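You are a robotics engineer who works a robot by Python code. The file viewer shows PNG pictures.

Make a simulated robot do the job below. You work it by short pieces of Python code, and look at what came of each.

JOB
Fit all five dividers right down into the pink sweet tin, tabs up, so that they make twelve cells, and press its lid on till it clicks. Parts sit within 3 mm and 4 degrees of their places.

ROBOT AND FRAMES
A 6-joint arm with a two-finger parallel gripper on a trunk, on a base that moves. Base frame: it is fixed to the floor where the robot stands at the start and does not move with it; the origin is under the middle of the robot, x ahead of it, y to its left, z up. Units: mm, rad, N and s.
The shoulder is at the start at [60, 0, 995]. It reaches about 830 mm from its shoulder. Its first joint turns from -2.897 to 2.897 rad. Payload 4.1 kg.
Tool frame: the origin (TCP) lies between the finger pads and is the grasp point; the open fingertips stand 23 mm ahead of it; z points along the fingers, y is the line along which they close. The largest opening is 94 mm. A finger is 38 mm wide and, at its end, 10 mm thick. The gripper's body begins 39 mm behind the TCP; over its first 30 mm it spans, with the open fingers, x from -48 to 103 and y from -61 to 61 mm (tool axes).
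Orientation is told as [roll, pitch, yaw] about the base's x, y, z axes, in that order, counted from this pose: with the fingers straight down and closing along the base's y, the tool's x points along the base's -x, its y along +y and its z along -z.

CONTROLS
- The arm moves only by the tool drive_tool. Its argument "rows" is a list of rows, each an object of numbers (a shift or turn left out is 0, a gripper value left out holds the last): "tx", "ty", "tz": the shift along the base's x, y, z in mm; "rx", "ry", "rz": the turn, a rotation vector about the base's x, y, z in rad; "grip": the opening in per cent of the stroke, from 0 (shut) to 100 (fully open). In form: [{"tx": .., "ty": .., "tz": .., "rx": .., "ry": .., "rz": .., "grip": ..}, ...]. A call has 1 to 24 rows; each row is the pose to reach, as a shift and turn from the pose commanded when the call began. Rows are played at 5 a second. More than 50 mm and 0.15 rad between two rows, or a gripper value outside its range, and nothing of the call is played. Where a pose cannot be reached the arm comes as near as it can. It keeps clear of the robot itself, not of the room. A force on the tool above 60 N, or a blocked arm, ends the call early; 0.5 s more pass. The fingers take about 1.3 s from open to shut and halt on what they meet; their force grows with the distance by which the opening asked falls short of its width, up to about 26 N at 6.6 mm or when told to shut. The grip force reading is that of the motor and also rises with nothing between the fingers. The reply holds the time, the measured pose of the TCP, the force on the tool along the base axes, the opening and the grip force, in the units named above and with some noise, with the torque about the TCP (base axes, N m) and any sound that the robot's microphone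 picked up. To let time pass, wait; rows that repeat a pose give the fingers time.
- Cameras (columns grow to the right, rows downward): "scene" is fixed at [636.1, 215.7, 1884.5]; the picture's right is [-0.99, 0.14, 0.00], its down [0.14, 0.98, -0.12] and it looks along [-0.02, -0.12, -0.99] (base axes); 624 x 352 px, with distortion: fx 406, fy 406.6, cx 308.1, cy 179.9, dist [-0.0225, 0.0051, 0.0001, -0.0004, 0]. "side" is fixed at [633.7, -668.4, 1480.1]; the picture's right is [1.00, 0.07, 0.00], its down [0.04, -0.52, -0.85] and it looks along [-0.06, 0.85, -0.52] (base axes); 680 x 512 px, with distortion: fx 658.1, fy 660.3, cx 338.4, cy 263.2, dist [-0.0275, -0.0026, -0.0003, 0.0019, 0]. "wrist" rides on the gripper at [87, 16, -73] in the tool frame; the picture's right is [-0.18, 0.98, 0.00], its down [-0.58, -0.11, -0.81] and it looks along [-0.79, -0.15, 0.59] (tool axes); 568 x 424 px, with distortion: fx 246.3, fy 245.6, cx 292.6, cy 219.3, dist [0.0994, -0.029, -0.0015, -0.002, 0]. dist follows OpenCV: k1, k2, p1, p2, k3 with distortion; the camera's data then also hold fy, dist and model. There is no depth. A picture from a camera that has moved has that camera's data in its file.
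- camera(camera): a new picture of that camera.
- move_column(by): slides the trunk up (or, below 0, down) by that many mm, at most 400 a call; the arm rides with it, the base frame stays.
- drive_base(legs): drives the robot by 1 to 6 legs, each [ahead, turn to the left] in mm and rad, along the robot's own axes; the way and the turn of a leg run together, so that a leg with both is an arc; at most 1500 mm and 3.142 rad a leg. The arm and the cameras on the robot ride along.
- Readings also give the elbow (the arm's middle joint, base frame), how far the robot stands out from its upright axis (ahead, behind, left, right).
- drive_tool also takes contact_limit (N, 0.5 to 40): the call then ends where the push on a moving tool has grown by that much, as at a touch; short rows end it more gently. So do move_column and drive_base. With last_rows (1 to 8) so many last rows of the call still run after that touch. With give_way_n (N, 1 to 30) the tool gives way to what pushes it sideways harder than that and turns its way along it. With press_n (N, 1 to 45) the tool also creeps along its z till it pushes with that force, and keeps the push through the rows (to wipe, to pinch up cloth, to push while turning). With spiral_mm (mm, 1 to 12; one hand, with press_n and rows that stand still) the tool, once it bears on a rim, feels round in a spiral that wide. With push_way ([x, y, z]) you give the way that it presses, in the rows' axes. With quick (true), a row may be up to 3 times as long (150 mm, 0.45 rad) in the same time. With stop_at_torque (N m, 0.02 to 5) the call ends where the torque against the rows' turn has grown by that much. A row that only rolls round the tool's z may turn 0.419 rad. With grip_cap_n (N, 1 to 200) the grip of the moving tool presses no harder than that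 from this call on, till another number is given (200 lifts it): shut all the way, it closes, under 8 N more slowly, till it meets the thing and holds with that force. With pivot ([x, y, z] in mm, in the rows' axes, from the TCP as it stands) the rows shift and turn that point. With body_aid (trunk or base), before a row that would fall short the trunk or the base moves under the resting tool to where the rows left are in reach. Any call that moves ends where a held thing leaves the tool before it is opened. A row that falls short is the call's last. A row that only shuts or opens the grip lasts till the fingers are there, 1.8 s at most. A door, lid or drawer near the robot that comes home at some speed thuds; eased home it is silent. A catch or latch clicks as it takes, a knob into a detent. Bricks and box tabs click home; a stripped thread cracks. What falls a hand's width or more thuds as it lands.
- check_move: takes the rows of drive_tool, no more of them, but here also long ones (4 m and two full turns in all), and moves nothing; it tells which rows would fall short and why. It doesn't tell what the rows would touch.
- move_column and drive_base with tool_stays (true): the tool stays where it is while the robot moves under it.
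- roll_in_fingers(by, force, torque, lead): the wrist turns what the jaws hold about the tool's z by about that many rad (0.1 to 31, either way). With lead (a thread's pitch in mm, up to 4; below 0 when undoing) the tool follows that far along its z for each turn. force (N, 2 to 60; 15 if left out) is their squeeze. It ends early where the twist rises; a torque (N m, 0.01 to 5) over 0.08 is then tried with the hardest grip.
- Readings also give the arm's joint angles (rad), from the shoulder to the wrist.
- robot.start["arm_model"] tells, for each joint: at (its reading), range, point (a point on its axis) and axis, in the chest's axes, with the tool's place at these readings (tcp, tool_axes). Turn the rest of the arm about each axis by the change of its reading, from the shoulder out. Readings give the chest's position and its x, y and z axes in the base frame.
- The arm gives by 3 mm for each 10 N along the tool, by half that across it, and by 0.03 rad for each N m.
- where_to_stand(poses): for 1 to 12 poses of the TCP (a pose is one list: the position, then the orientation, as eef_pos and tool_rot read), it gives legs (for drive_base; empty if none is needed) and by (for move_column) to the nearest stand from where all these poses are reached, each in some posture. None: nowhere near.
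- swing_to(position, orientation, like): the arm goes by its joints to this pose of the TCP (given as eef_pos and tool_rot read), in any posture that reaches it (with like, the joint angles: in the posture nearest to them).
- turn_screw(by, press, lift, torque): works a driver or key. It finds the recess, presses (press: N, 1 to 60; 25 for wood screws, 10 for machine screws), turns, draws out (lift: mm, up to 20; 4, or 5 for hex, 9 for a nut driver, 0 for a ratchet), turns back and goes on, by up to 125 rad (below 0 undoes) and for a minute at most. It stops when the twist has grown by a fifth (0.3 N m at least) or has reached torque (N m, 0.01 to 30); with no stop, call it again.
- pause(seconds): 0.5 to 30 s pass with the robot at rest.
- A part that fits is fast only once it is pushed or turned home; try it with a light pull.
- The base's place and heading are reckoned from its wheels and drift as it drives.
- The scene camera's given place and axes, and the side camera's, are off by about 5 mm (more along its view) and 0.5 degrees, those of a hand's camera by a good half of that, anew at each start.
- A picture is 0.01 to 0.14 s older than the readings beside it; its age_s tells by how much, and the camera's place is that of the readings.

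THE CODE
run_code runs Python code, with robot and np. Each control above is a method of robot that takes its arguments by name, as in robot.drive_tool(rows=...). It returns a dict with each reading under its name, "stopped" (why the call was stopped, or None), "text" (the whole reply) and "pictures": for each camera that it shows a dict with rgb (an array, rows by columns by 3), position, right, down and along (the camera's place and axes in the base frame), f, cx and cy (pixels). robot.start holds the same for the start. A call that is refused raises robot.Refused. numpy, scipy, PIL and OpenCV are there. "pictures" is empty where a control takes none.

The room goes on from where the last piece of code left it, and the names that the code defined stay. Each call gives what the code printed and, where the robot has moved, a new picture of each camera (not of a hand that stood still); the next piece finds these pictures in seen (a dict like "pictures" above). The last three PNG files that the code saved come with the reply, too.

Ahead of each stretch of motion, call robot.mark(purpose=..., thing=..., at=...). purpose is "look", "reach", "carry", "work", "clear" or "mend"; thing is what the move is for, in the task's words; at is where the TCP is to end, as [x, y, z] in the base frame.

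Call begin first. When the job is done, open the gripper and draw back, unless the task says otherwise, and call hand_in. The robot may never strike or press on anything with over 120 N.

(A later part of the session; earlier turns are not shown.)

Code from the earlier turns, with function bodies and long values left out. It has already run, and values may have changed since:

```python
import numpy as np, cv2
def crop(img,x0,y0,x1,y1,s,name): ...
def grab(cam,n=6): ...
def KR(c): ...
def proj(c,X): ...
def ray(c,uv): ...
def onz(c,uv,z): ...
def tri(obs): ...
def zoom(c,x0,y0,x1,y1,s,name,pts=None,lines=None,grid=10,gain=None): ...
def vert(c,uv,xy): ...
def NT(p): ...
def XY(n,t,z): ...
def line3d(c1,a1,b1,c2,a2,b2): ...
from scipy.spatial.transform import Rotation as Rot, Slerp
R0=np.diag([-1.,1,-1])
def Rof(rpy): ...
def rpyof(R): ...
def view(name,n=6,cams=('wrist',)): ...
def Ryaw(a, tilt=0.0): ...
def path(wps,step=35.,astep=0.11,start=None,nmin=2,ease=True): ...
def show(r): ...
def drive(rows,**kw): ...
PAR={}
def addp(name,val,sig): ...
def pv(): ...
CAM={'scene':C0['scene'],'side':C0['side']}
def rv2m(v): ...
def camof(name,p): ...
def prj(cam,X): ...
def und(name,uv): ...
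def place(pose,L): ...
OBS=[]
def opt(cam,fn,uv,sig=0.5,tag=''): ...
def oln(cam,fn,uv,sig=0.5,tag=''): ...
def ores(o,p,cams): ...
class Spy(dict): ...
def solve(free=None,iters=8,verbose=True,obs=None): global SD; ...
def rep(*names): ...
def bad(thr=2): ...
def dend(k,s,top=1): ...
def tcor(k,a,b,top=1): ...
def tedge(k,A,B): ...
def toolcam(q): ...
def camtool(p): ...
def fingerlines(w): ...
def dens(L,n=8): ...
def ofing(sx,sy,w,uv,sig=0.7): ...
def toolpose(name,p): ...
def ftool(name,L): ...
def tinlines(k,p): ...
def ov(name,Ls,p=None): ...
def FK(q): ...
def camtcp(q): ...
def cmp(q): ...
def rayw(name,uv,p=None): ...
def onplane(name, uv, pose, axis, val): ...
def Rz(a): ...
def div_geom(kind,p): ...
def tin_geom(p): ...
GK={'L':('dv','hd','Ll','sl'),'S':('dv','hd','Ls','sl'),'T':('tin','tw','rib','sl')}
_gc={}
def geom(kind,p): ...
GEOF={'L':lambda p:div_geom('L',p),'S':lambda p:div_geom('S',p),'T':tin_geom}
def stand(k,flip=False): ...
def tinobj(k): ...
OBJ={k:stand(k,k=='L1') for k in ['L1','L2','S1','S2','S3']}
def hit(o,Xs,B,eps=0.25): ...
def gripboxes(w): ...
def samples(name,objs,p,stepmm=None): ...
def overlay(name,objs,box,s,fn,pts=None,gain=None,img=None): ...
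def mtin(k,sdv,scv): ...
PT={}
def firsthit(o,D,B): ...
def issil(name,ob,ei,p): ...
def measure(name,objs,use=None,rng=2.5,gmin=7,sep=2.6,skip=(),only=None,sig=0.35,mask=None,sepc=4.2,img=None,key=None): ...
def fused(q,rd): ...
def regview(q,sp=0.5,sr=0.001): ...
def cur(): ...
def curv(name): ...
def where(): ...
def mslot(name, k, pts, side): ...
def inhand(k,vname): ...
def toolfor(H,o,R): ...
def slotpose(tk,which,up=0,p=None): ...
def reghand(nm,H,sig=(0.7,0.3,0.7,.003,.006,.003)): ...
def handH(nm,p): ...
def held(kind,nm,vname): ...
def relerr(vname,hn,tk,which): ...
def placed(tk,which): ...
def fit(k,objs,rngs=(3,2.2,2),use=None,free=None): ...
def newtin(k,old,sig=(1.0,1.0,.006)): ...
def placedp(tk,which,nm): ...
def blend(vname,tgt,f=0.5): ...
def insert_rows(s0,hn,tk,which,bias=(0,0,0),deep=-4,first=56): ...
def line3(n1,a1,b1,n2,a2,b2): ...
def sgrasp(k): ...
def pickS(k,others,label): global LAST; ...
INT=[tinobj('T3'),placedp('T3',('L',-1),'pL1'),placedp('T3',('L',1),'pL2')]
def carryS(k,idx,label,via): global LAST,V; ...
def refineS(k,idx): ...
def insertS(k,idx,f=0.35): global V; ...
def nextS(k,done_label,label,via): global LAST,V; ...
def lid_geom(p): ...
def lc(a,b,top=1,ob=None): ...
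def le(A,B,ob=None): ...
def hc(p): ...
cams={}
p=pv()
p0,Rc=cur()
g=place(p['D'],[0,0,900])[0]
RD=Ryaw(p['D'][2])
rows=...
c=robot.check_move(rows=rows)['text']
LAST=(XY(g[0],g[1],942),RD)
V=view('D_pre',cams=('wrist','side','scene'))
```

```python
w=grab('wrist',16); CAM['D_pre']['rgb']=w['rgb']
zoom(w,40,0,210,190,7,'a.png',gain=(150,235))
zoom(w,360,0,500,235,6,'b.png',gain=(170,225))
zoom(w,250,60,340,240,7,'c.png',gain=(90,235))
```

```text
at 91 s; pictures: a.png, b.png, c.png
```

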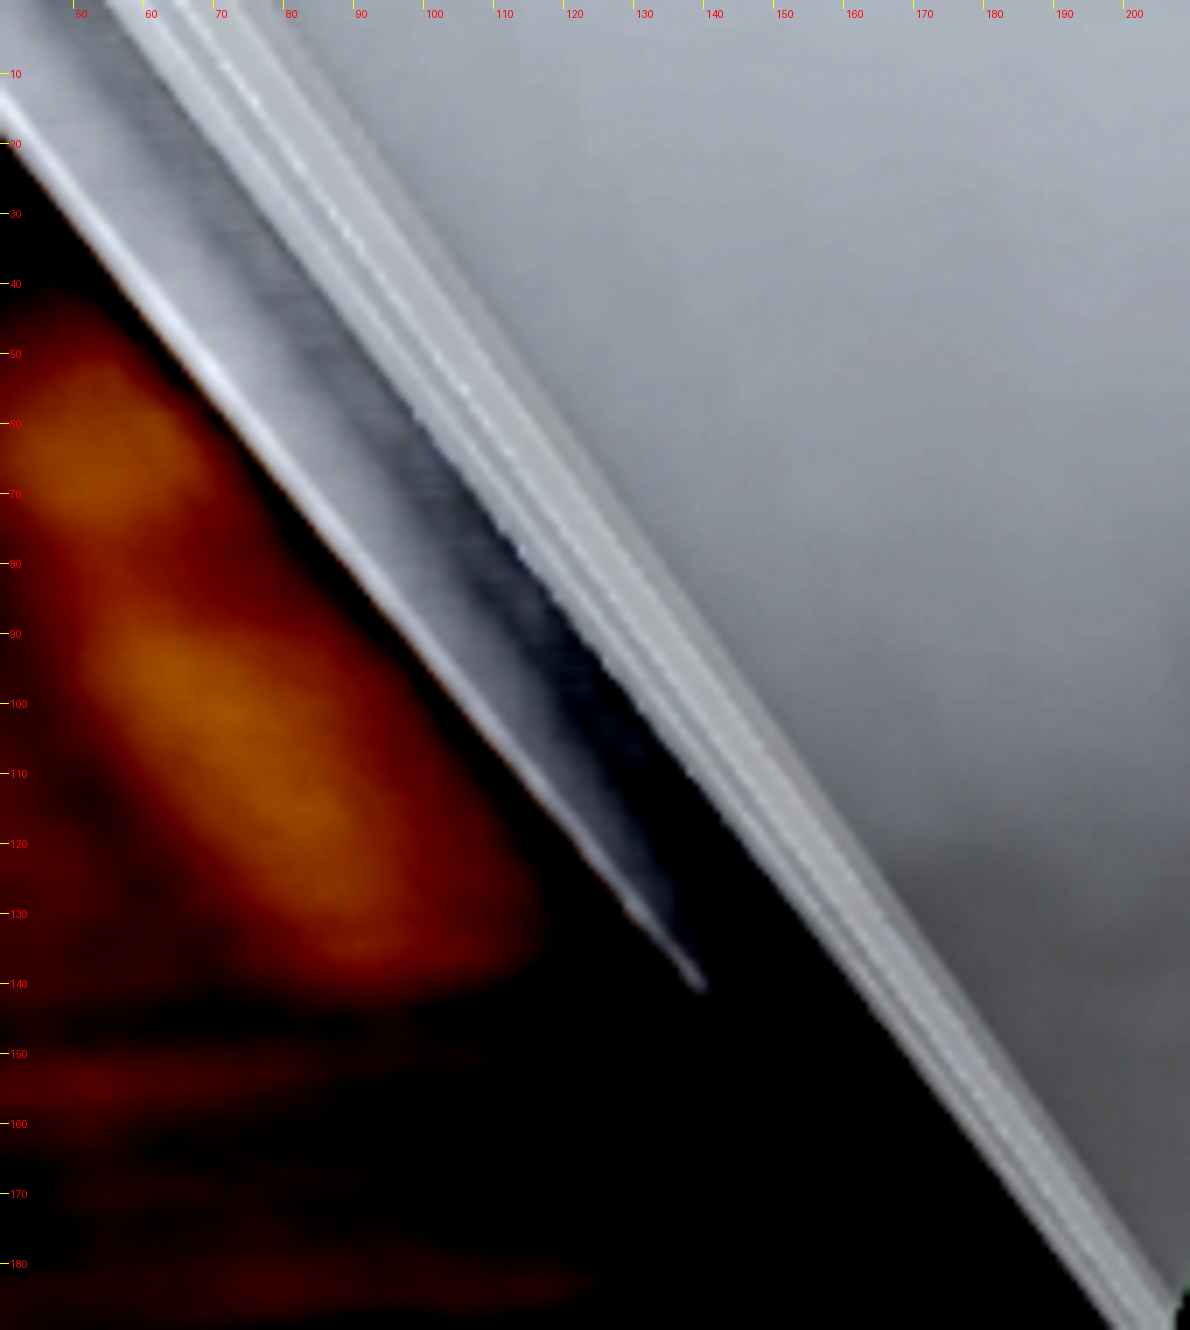

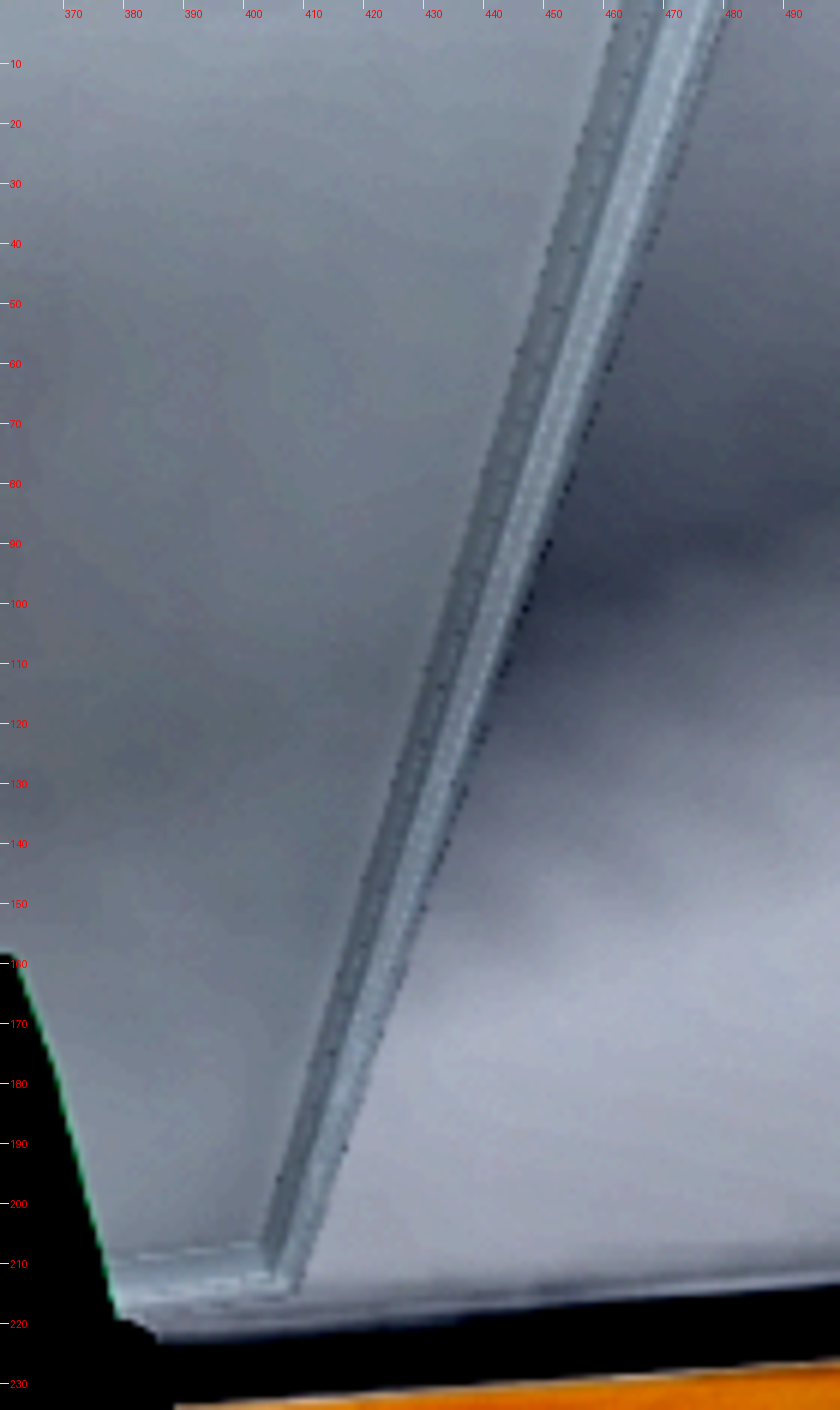

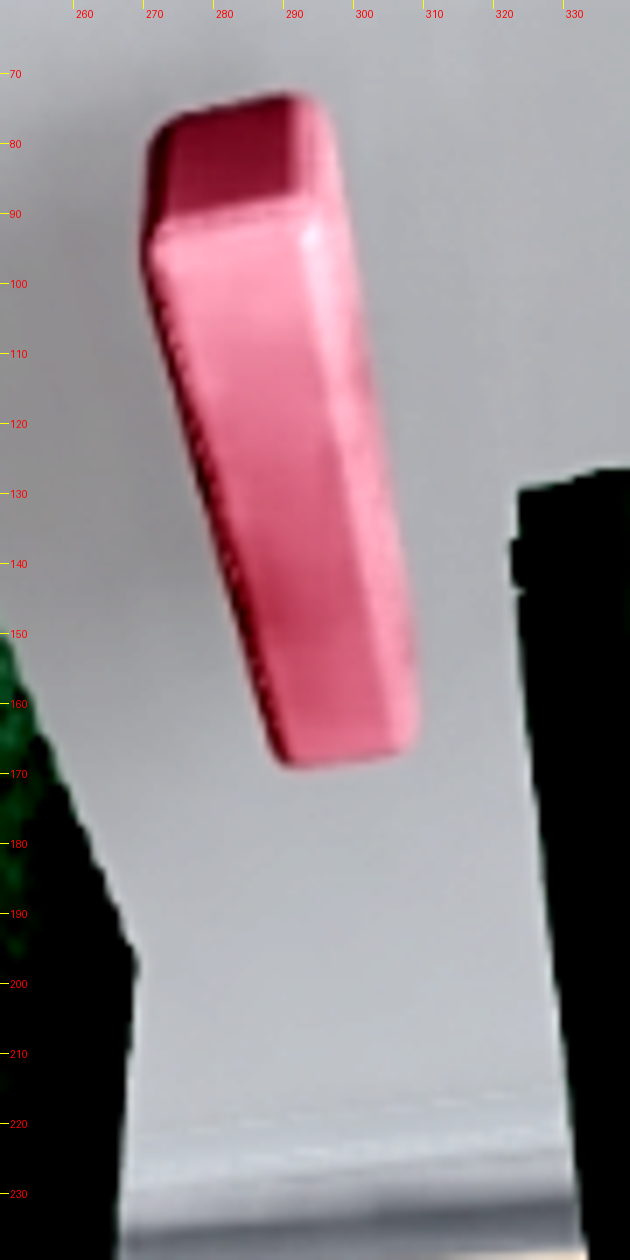

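```python
oln('D_pre',le((-1,-1,1),(1,-1,1)),[(54.8,-0.5),(113.8,79.8),(198.8,189.2)],0.5,'lid')
oln('D_pre',le((-1,1,1),(1,1,1)),[(480.8,-0.5),(451.2,90.3),(429.8,151.2)],0.5,'lid')
opt('D_pre',lc(1,1),(409.3,215),0.6,'lid'); oln('D_pre',le((1,-1,1),(1,1,1)),[(268.5,229.2),(329,223.3)],0.8,'lid')
OBS[:]=[o for o in OBS if not(o['tag']=='hdl' and o['cam']!='scene')]
# handle with rounded edges: draw the long edges in by the part of the radius that a silhouette loses
def lid_geom(p):
    a,b,h=p['lid'][0]/2,p['lid'][1]/2,p['lid'][2]; l,w,hh=p['hdl'][0]/2,p['hdl'][1]/2,p['hdl'][2]; ox,oy=p['hoff']; E=[]; e=0.45
    for s in(-1,1):
        for z,tg in((h,'ltop'),(0,'lbot')): E+=[(tg,[-a,s*b,z],[a,s*b,z]),(tg,[s*a,-b,z],[s*a,b,z])]
        for u in(-1,1): E.append(('lv',[s*a,u*b,0],[s*a,u*b,h])); E.append(('hv',[ox+s*(l-e),oy+u*(w-e),h+3],[ox+s*(l-e),oy+u*(w-e),h+hh-3]))
        for z in(h+e,h+hh-e): E+=[('h',[ox-l+3,oy+s*(w-e),z],[ox+l-3,oy+s*(w-e),z]),('h',[ox+s*(l-e),oy-w+3,z],[ox+s*(l-e),oy+w-3,z])]
    return E,[([ox-l+e,oy-w+e,h+e],[ox+l-e,oy+w-e,h+hh-e])]
GEOF['D']=lid_geom; _gc.clear(); PAR['hdl'][0][:]=[49,13,18]; PAR['hoff'][2][:]=0.3
solve()
def mhandle(name,ob,rng=2.5,img=None,key='h'):
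    n0=len(OBS); pts=measure(name,[ob],rng=rng,only=('h','hv'),sig=0.6,sepc=99,img=img,key=key); return pts
for rng in(3,2):
    for k in('D_pre','S2_pre','S1_pre','based','start','side'): PT['h'+k]=mhandle(k,OBJ['D'],rng if k!='side' else 1.5)
    solve()
rep('D','lid','hdl','hoff','tin','ztab','dz'); print((PAR['v_D_pre'][0]-PAR['v_D_pre'][1]).round(4))
p=pv(); cams={}
for o in OBS:
    if o['tag'] in('lid','hdl'): print(o['cam'],o['tag'],ores(o,p,cams).round(1),end='; ')
overlay('D_pre',[OBJ['D']],(40,0,500,240),4,'a.png',PT['hD_pre'],gain=(90,245))
overlay('S2_pre',[OBJ['D']],(325,95,568,260),6,'b.png',PT['hS2_pre'],gain=(120,255))
```

```text
rms 0.55 8133 it 4
rms 0.55 8268 it 4
rms 0.55 8270 it 2
D [643.2345, -378.6152, 0.0512] +- [0.3389, 0.3128, 0.0018]
lid [231.8299, 172.474, 11.3334] +- [0.5775, 0.4733, 0.3208]
hdl [48.8321, 13.4517, 13.8679] +- [0.3869, 0.2353, 0.3969]
hoff [0.2731, -0.1261] +- [0.2256, 0.1466]
tin [164.7542, 225.1457, 54.2366] +- [0.1968, 0.2412, 0.2505]
ztab [861.8437] +- [0.4473]
dz [2.145] +- [0.3152]
[ 0.45 -0.3  -0.05 -0.   -0.   -0.  ]
scene lid [ 0.  -0.4]; scene lid [-1.  -0.8]; scene lid [0.1 0.3]; scene lid [-0.6 -0.2]; side lid [ 0.1 -1. ]; side lid [ 0.  -0.3]; side lid [-0.1  0. ]; side lid [ 0.4 -0.6]; side lid [-0.5 -0.4]; based lid [-1.7  2. ]; based lid [-1.3  1.1]; based lid [-0.4  0.3]; S2_pre lid [-0.3 -0.2]; S2_pre lid [0.3 0.7]; scene hdl [0.1 0.1]; D_pre lid [-0.1  0.9 -0.7]; D_pre lid [ 0.2 -0.6  0.2]; D_pre lid [-0.  -0.1]; D_pre lid [-1.  -0.3];
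at 91 s; pictures: a.png, b.png
```

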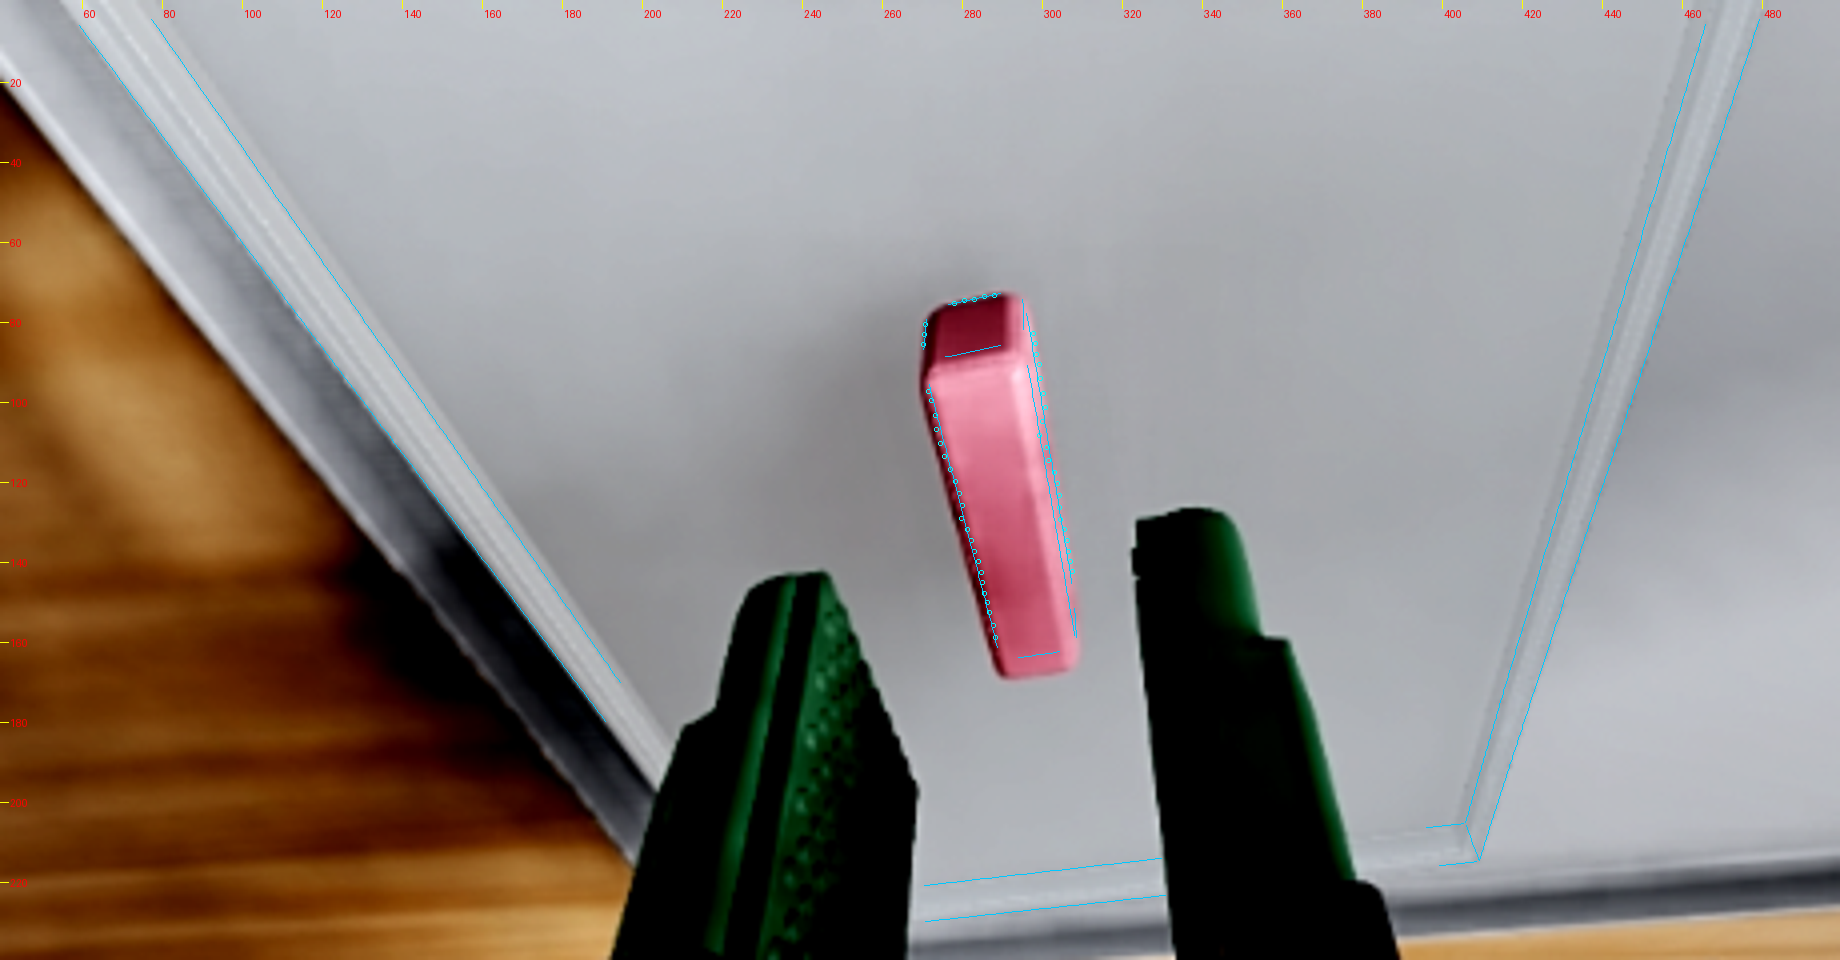

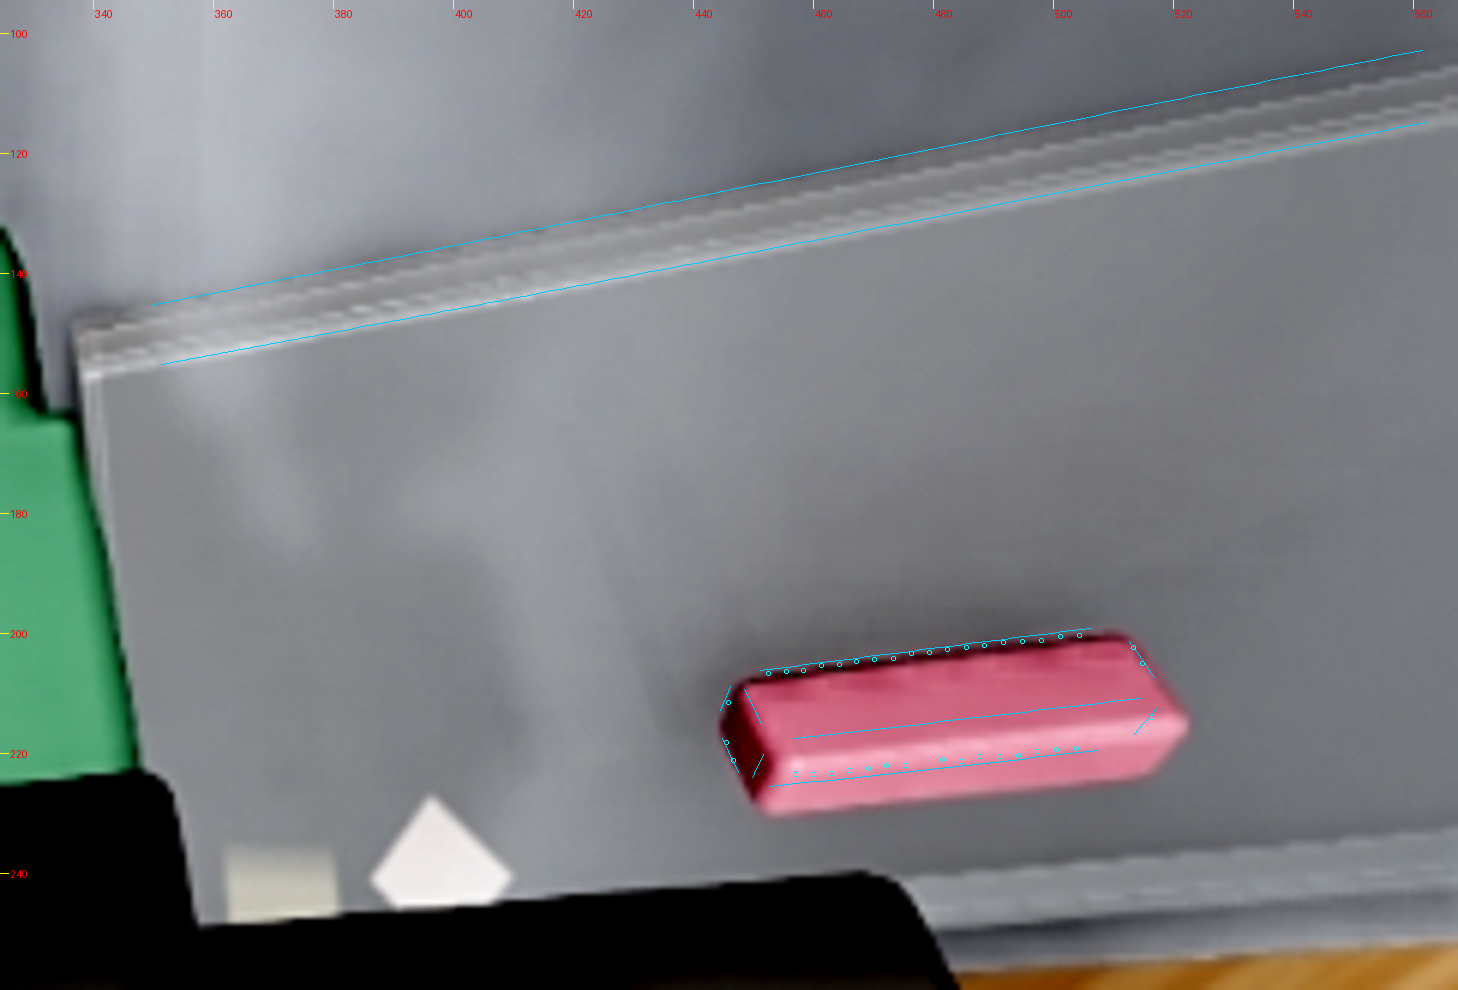

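```python
OBS[:]=[o for o in OBS if o.get('key')!='h']
def hp(a,b,t,ob=None):
    def f(p):
        o,R=(ob or OBJ['D'])[1](p); e=0.5
        return o+R@np.array([p['hoff'][0]+a*(p['hdl'][0]/2-e),p['hoff'][1]+b*(p['hdl'][1]/2-e),p['lid'][2]+e+t*(p['hdl'][2]-2*e)])
    return f
def hl(A,B,ob=None): return lambda p: np.array([hp(*A,ob=ob)(p),hp(*B,ob=ob)(p)])
for A,B,uv in[((-1,-1,0),(-1,1,0),[(278.1,74.8),(289.5,72.6)]),((1,-1,1),(1,1,1),[(292.4,169.5),(305.9,167.6)]),((-1,-1,1),(1,-1,1),[(270.5,100.9),(287.4,164.5)]),((-1,1,0),(1,1,0),[(297.8,79.5),(308.9,146.6)])]: oln('D_pre',hl(A,B),uv,0.6,'hd')
for A,B,uv in[((-1,-1,1),(1,-1,1),[(454.5,230.3),(514.5,223.7)]),((-1,1,0),(1,1,0),[(451.2,207.2),(509.5,199.8)]),((1,1,0),(1,1,1),[(514.5,202),(521.7,212.8)]),((1,-1,1),(1,1,1),[(521.7,217),(517.8,222)]),((-1,-1,0),(-1,-1,1),[(445,217),(450.3,227.8)]),((-1,-1,0),(-1,1,0),[(447,208.7),(444.8,213.2)])]: oln('S2_pre',hl(A,B),uv,0.7,'hd')
PAR['hdl'][0][:]=[49,13,18]; solve()
for k in('based','start','side'): PT['h'+k]=mhandle(k,OBJ['D'],1.5)
solve(); rep('D','lid','hdl','hoff')
p=pv(); cams={}
for o in OBS:
    if o['tag'] in('lid','hdl','hd'): print(o['cam'],o['tag'],ores(o,p,cams).round(1),end='; ')
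o,R=curv('D_pre'); print('\n',NT(o),p['ztab']+p['dz']+p['lid'][2])
overlay('D_pre',[OBJ['D']],(40,0,500,240),4,'a.png',gain=(90,245))
```

```text
rms 0.55 8153 it 4
rms 0.55 8215 it 2
D [643.1955, -378.4, 0.0514] +- [0.3375, 0.3105, 0.0018]
lid [231.921, 172.5286, 11.0677] +- [0.5706, 0.4708, 0.3317]
hdl [49.1752, 13.7141, 18.5015] +- [0.3384, 0.2829, 0.3866]
hoff [0.2602, -0.0823] +- [0.2214, 0.1621]
scene lid [ 0.1 -0.4]; scene lid [-1.  -0.7]; scene lid [0.2 0.4]; scene lid [-0.5 -0.1]; side lid [ 0.  -0.9]; side lid [-0.  -0.2]; side lid [-0.1  0.2]; side lid [ 0.4 -0.4]; side lid [-0.4 -0.4]; based lid [-1.3  1.6]; based lid [-0.9  0.7]; based lid [-0.2  0.1]; S2_pre lid [-0.2 -0.1]; S2_pre lid [0.1 0.4]; scene hdl [ 0.1 -0. ]; D_pre lid [-0.1  0.9 -0.8]; D_pre lid [ 0.2 -0.5  0.3]; D_pre lid [-0. -0.]; D_pre lid [-1.  -0.3]; D_pre hd [-0.3 -0.1]; D_pre hd [0.2 0.3]; D_pre hd [0.8 0.9]; D_pre hd [-1. -1.]; S2_pre hd [ 0.3 -0. ]; S2_pre hd [0.8 0.8]; S2_pre hd [-0.4 -0.1]; S2_pre hd [0.4 0.7]; S2_pre hd [-0.3 -0.4]; S2_pre hd [0.2 0.1]; 
 [ 642.5  -378.43  942.78] [875.19]
at 91 s; pictures: a.png
```

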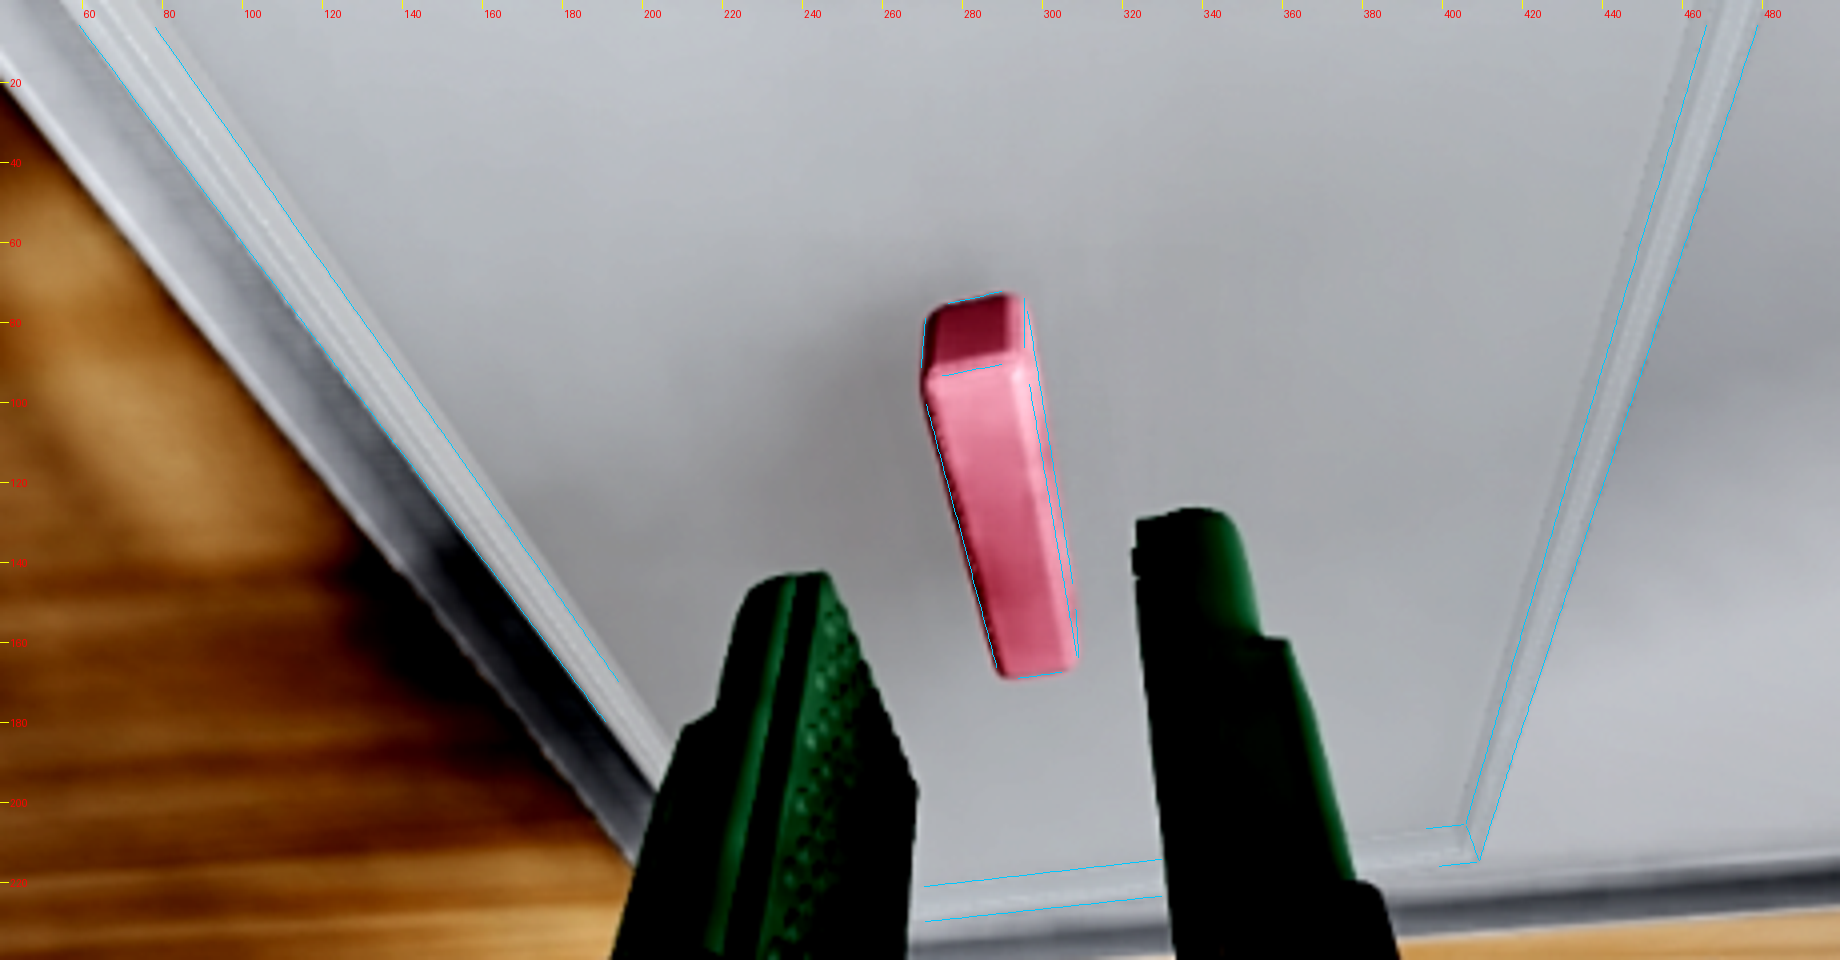

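```python
p=pv(); g=place(p['D'],[0,0,900.5])[0]; RD=Ryaw(p['D'][2]); s0=blend('D_pre',LAST)
robot.mark(purpose='reach',thing='lid',at=XY(*g).tolist())
r=drive(path([(XY(g[0],g[1],930),RD),(XY(*g),RD)],step=13,start=s0)); where()
w=view('D_at',n=12); regview(w)
assert abs(r['force'][2])<3
r=drive([{'grip':0}]); where()
w=view('D_grip',n=12); regview(w)
overlay('D_at',[OBJ['D']],(0,0,568,260),3,'a.png',gain=(90,245))
overlay('D_grip',[OBJ['D']],(0,0,568,260),3,'b.png',gain=(90,245))
zoom(CAM['D_at'],230,90,370,260,7,'c.png')
```

```text
t 93.0 NT [ 642.85 -376.37  901.2 ] rpy [-0.002, -0.001, 0.0483] F [-0.07  0.35  0.  ] T [0.03 0.01 0.  ] w 32.4 gf 0.1 stop None
    joint angles: [0.644, 0.862, 0.0, 1.093, 0.002, 1.183, -0.695] | joints allow a turn about the tool's z of: [3.665, -2.269]
TCP [ 643.15 -377.1   900.85] [-0.0018, -0.0031, 0.0487]
t 93.9 NT [ 642.85 -376.37  901.1 ] rpy [-0.002, -0.001, 0.0503] F [ 0.76 -0.   -0.1 ] T [-0.01 -0.06  0.  ] w 13.2 gf 26.0 stop None
    mean force: [-0.32, 0.15, 0.29] | joint angles: [0.644, 0.862, 0.0, 1.093, 0.002, 1.183, -0.695] | joints allow a turn about the tool's z of: [3.665, -2.269]
TCP [ 643.12 -377.09  900.77] [-0.0019, -0.0032, 0.0494]
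at 94 s; pictures: scene, wrist, side, a.png, b.png, c.png
```

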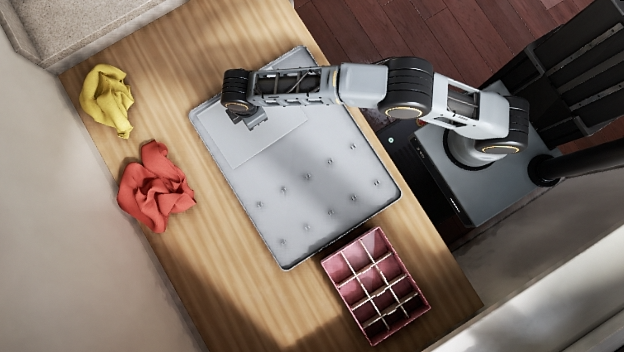

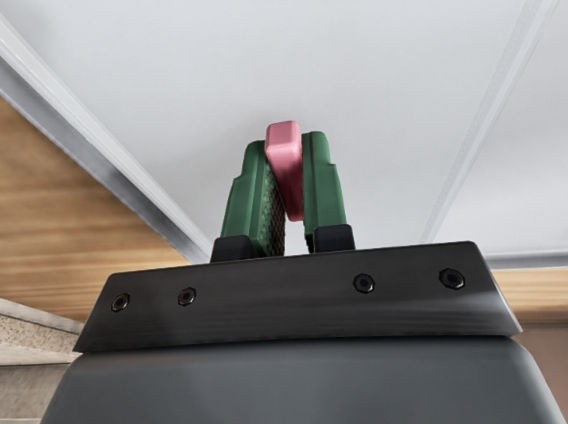

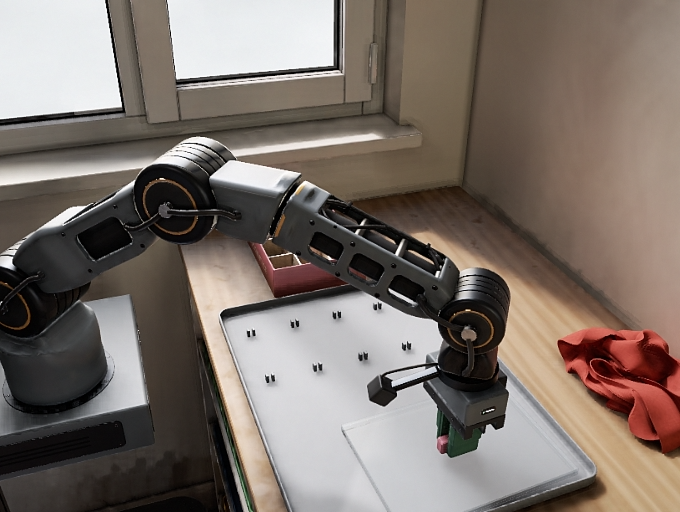

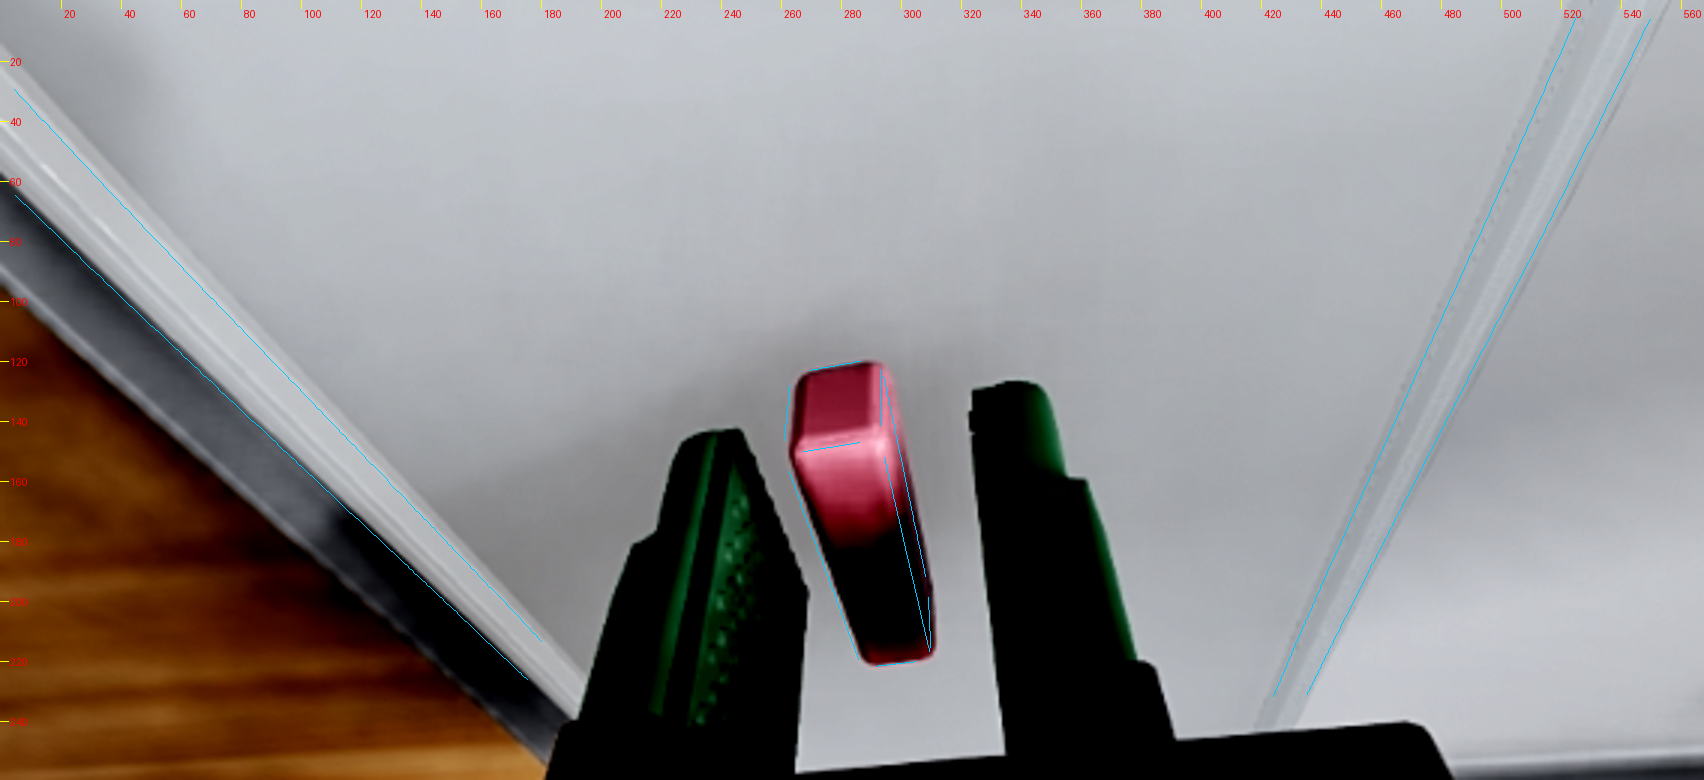

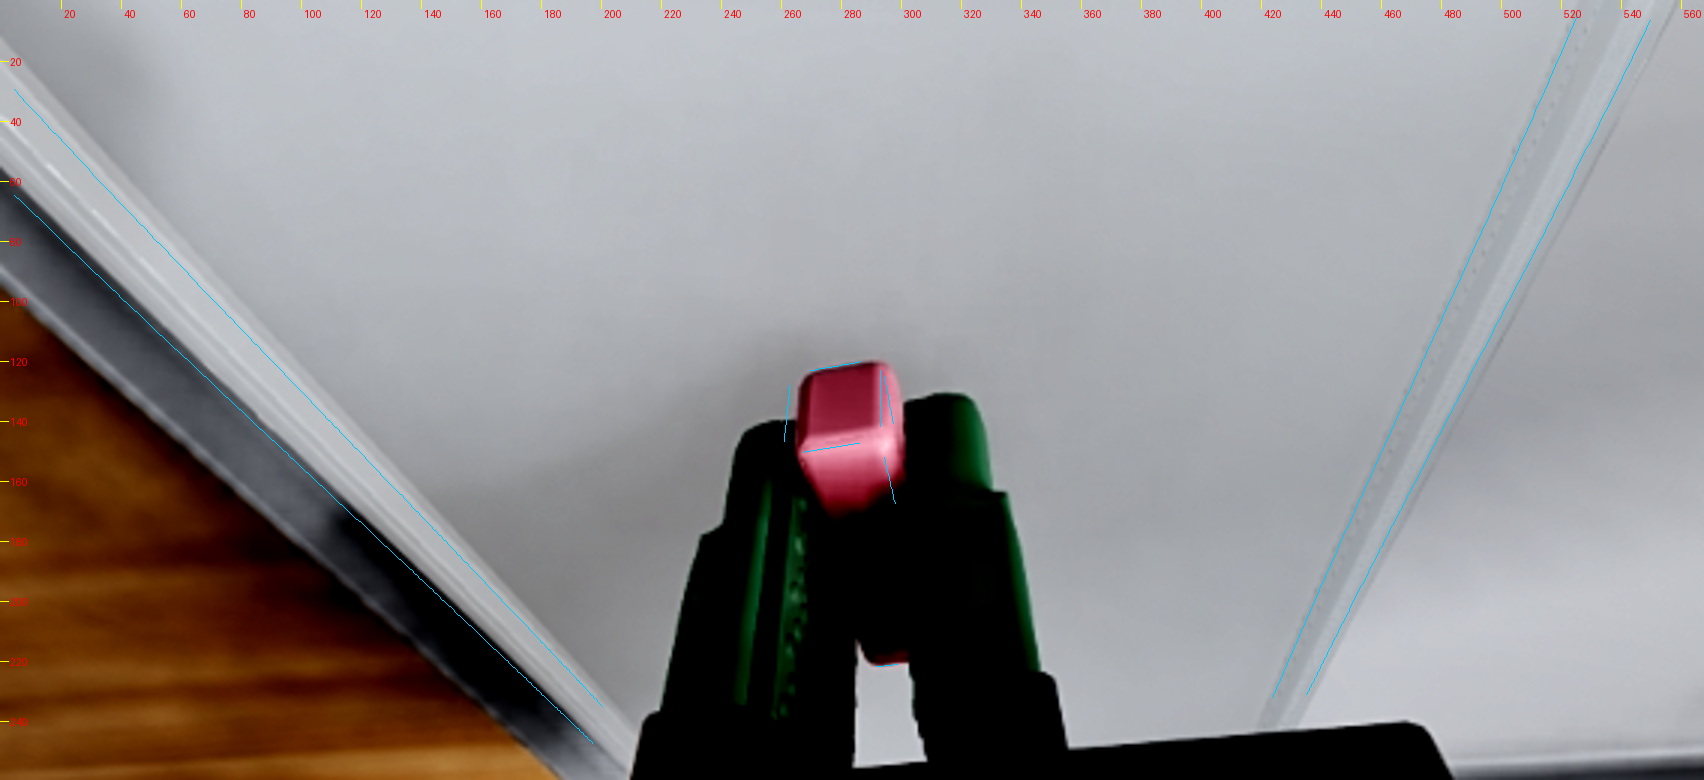

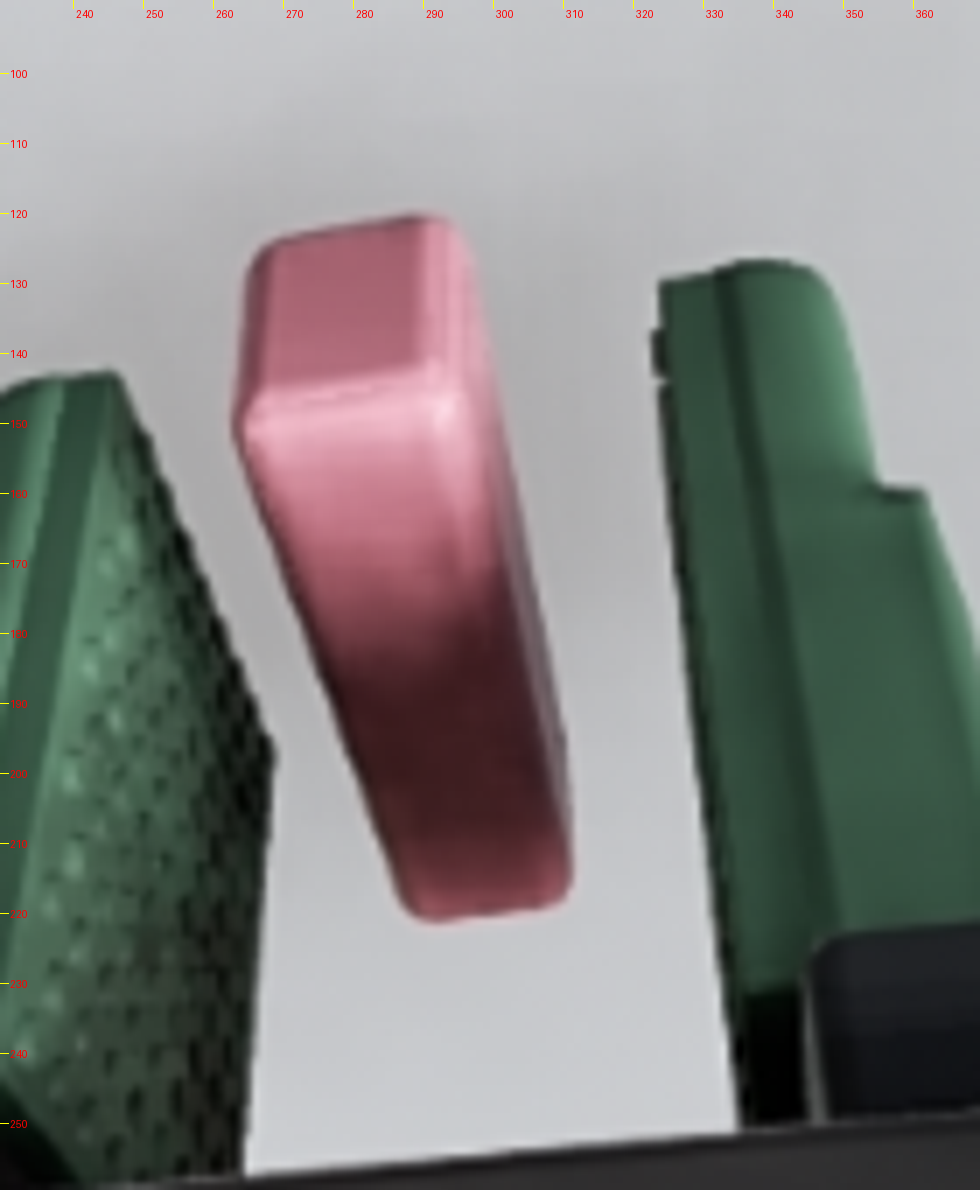

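```python
for A,B,uv in[((-1,-1,0),(-1,1,0),[(272,122.9),(288,120)]),((1,-1,1),(1,1,1),[(292,221.5),(307,219.5)]),((-1,-1,1),(1,-1,1),[(264,157),(286,217)]),((-1,1,0),(1,1,0),[(297.5,129),(310,192)])]: oln('D_at',hl(A,B),uv,0.7,'hd')
solve()
PT['l']=measure('D_at',[OBJ['D']],rng=2.5,gmin=1.5,only=('ltop',),sig=0.5,key='l'); solve()
rep('D','lid','hdl','hoff'); print((PAR['v_D_at'][0]-PAR['v_D_at'][1]).round(4))
p=pv(); o,R=OBJ['D'][1](p); ot,Rt=toolpose('D_at',p); h=Rt.T@(o-ot); Rh=Rt.T@R; print(h,Rot.from_matrix(Rh@R0.T).as_rotvec().round(4))
Z_=Rh[:,2].copy(); Z_[1]=0; Z_/=np.linalg.norm(Z_); Y_=np.array([0,np.sign(Rh[1,1]),0.]); h[1]=0
reghand('hD',(h,np.c_[np.cross(Y_,Z_),Y_,Z_]),sig=(0.4,0.3,0.4,.004,.004,.004))
for i in range(2):
    PT['l2']=measure('D_grip',[held('D','hD','D_grip')],rng=3-i,gmin=1.5,only=('ltop',),sig=0.5,key='l'); solve()
rep('hD'); print(handH('hD',pv()))
overlay('D_at',[OBJ['D']],(0,0,568,260),3,'a.png',PT['l'],gain=(90,245))
overlay('D_grip',[held('D','hD','D_grip')],(0,0,568,260),3,'b.png',PT['l2'],gain=(90,245))
```

```text
rms 0.55 8223 it 2
rms 0.55 8376 it 1
D [643.1585, -378.2165, 0.0515] +- [0.324, 0.2739, 0.0016]
lid [231.845, 172.4112, 11.0958] +- [0.5653, 0.4585, 0.3101]
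hdl [49.091, 13.944, 18.4681] +- [0.3283, 0.223, 0.3378]
hoff [0.2537, -0.0894] +- [0.2197, 0.135]
[-0.   -0.54  0.05 -0.    0.   -0.  ]
[ 0.11 -0.45 36.75] [-0.  0. -0.]
rms 0.54 8542 it 1
rms 0.54 8542 it 1
hD [0.0003, 0.1511, -0.0465, -0.0016, -0.0014, -0.0014] +- [0.4, 0.2112, 0.2913, 0.0032, 0.0029, 0.0027]
(array([ 0.11,  0.15, 36.7 ]), array([[-1.,  0., -0.],
       [ 0.,  1., -0.],
       [ 0., -0., -1.]]))
at 94 s; pictures: a.png, b.png
```

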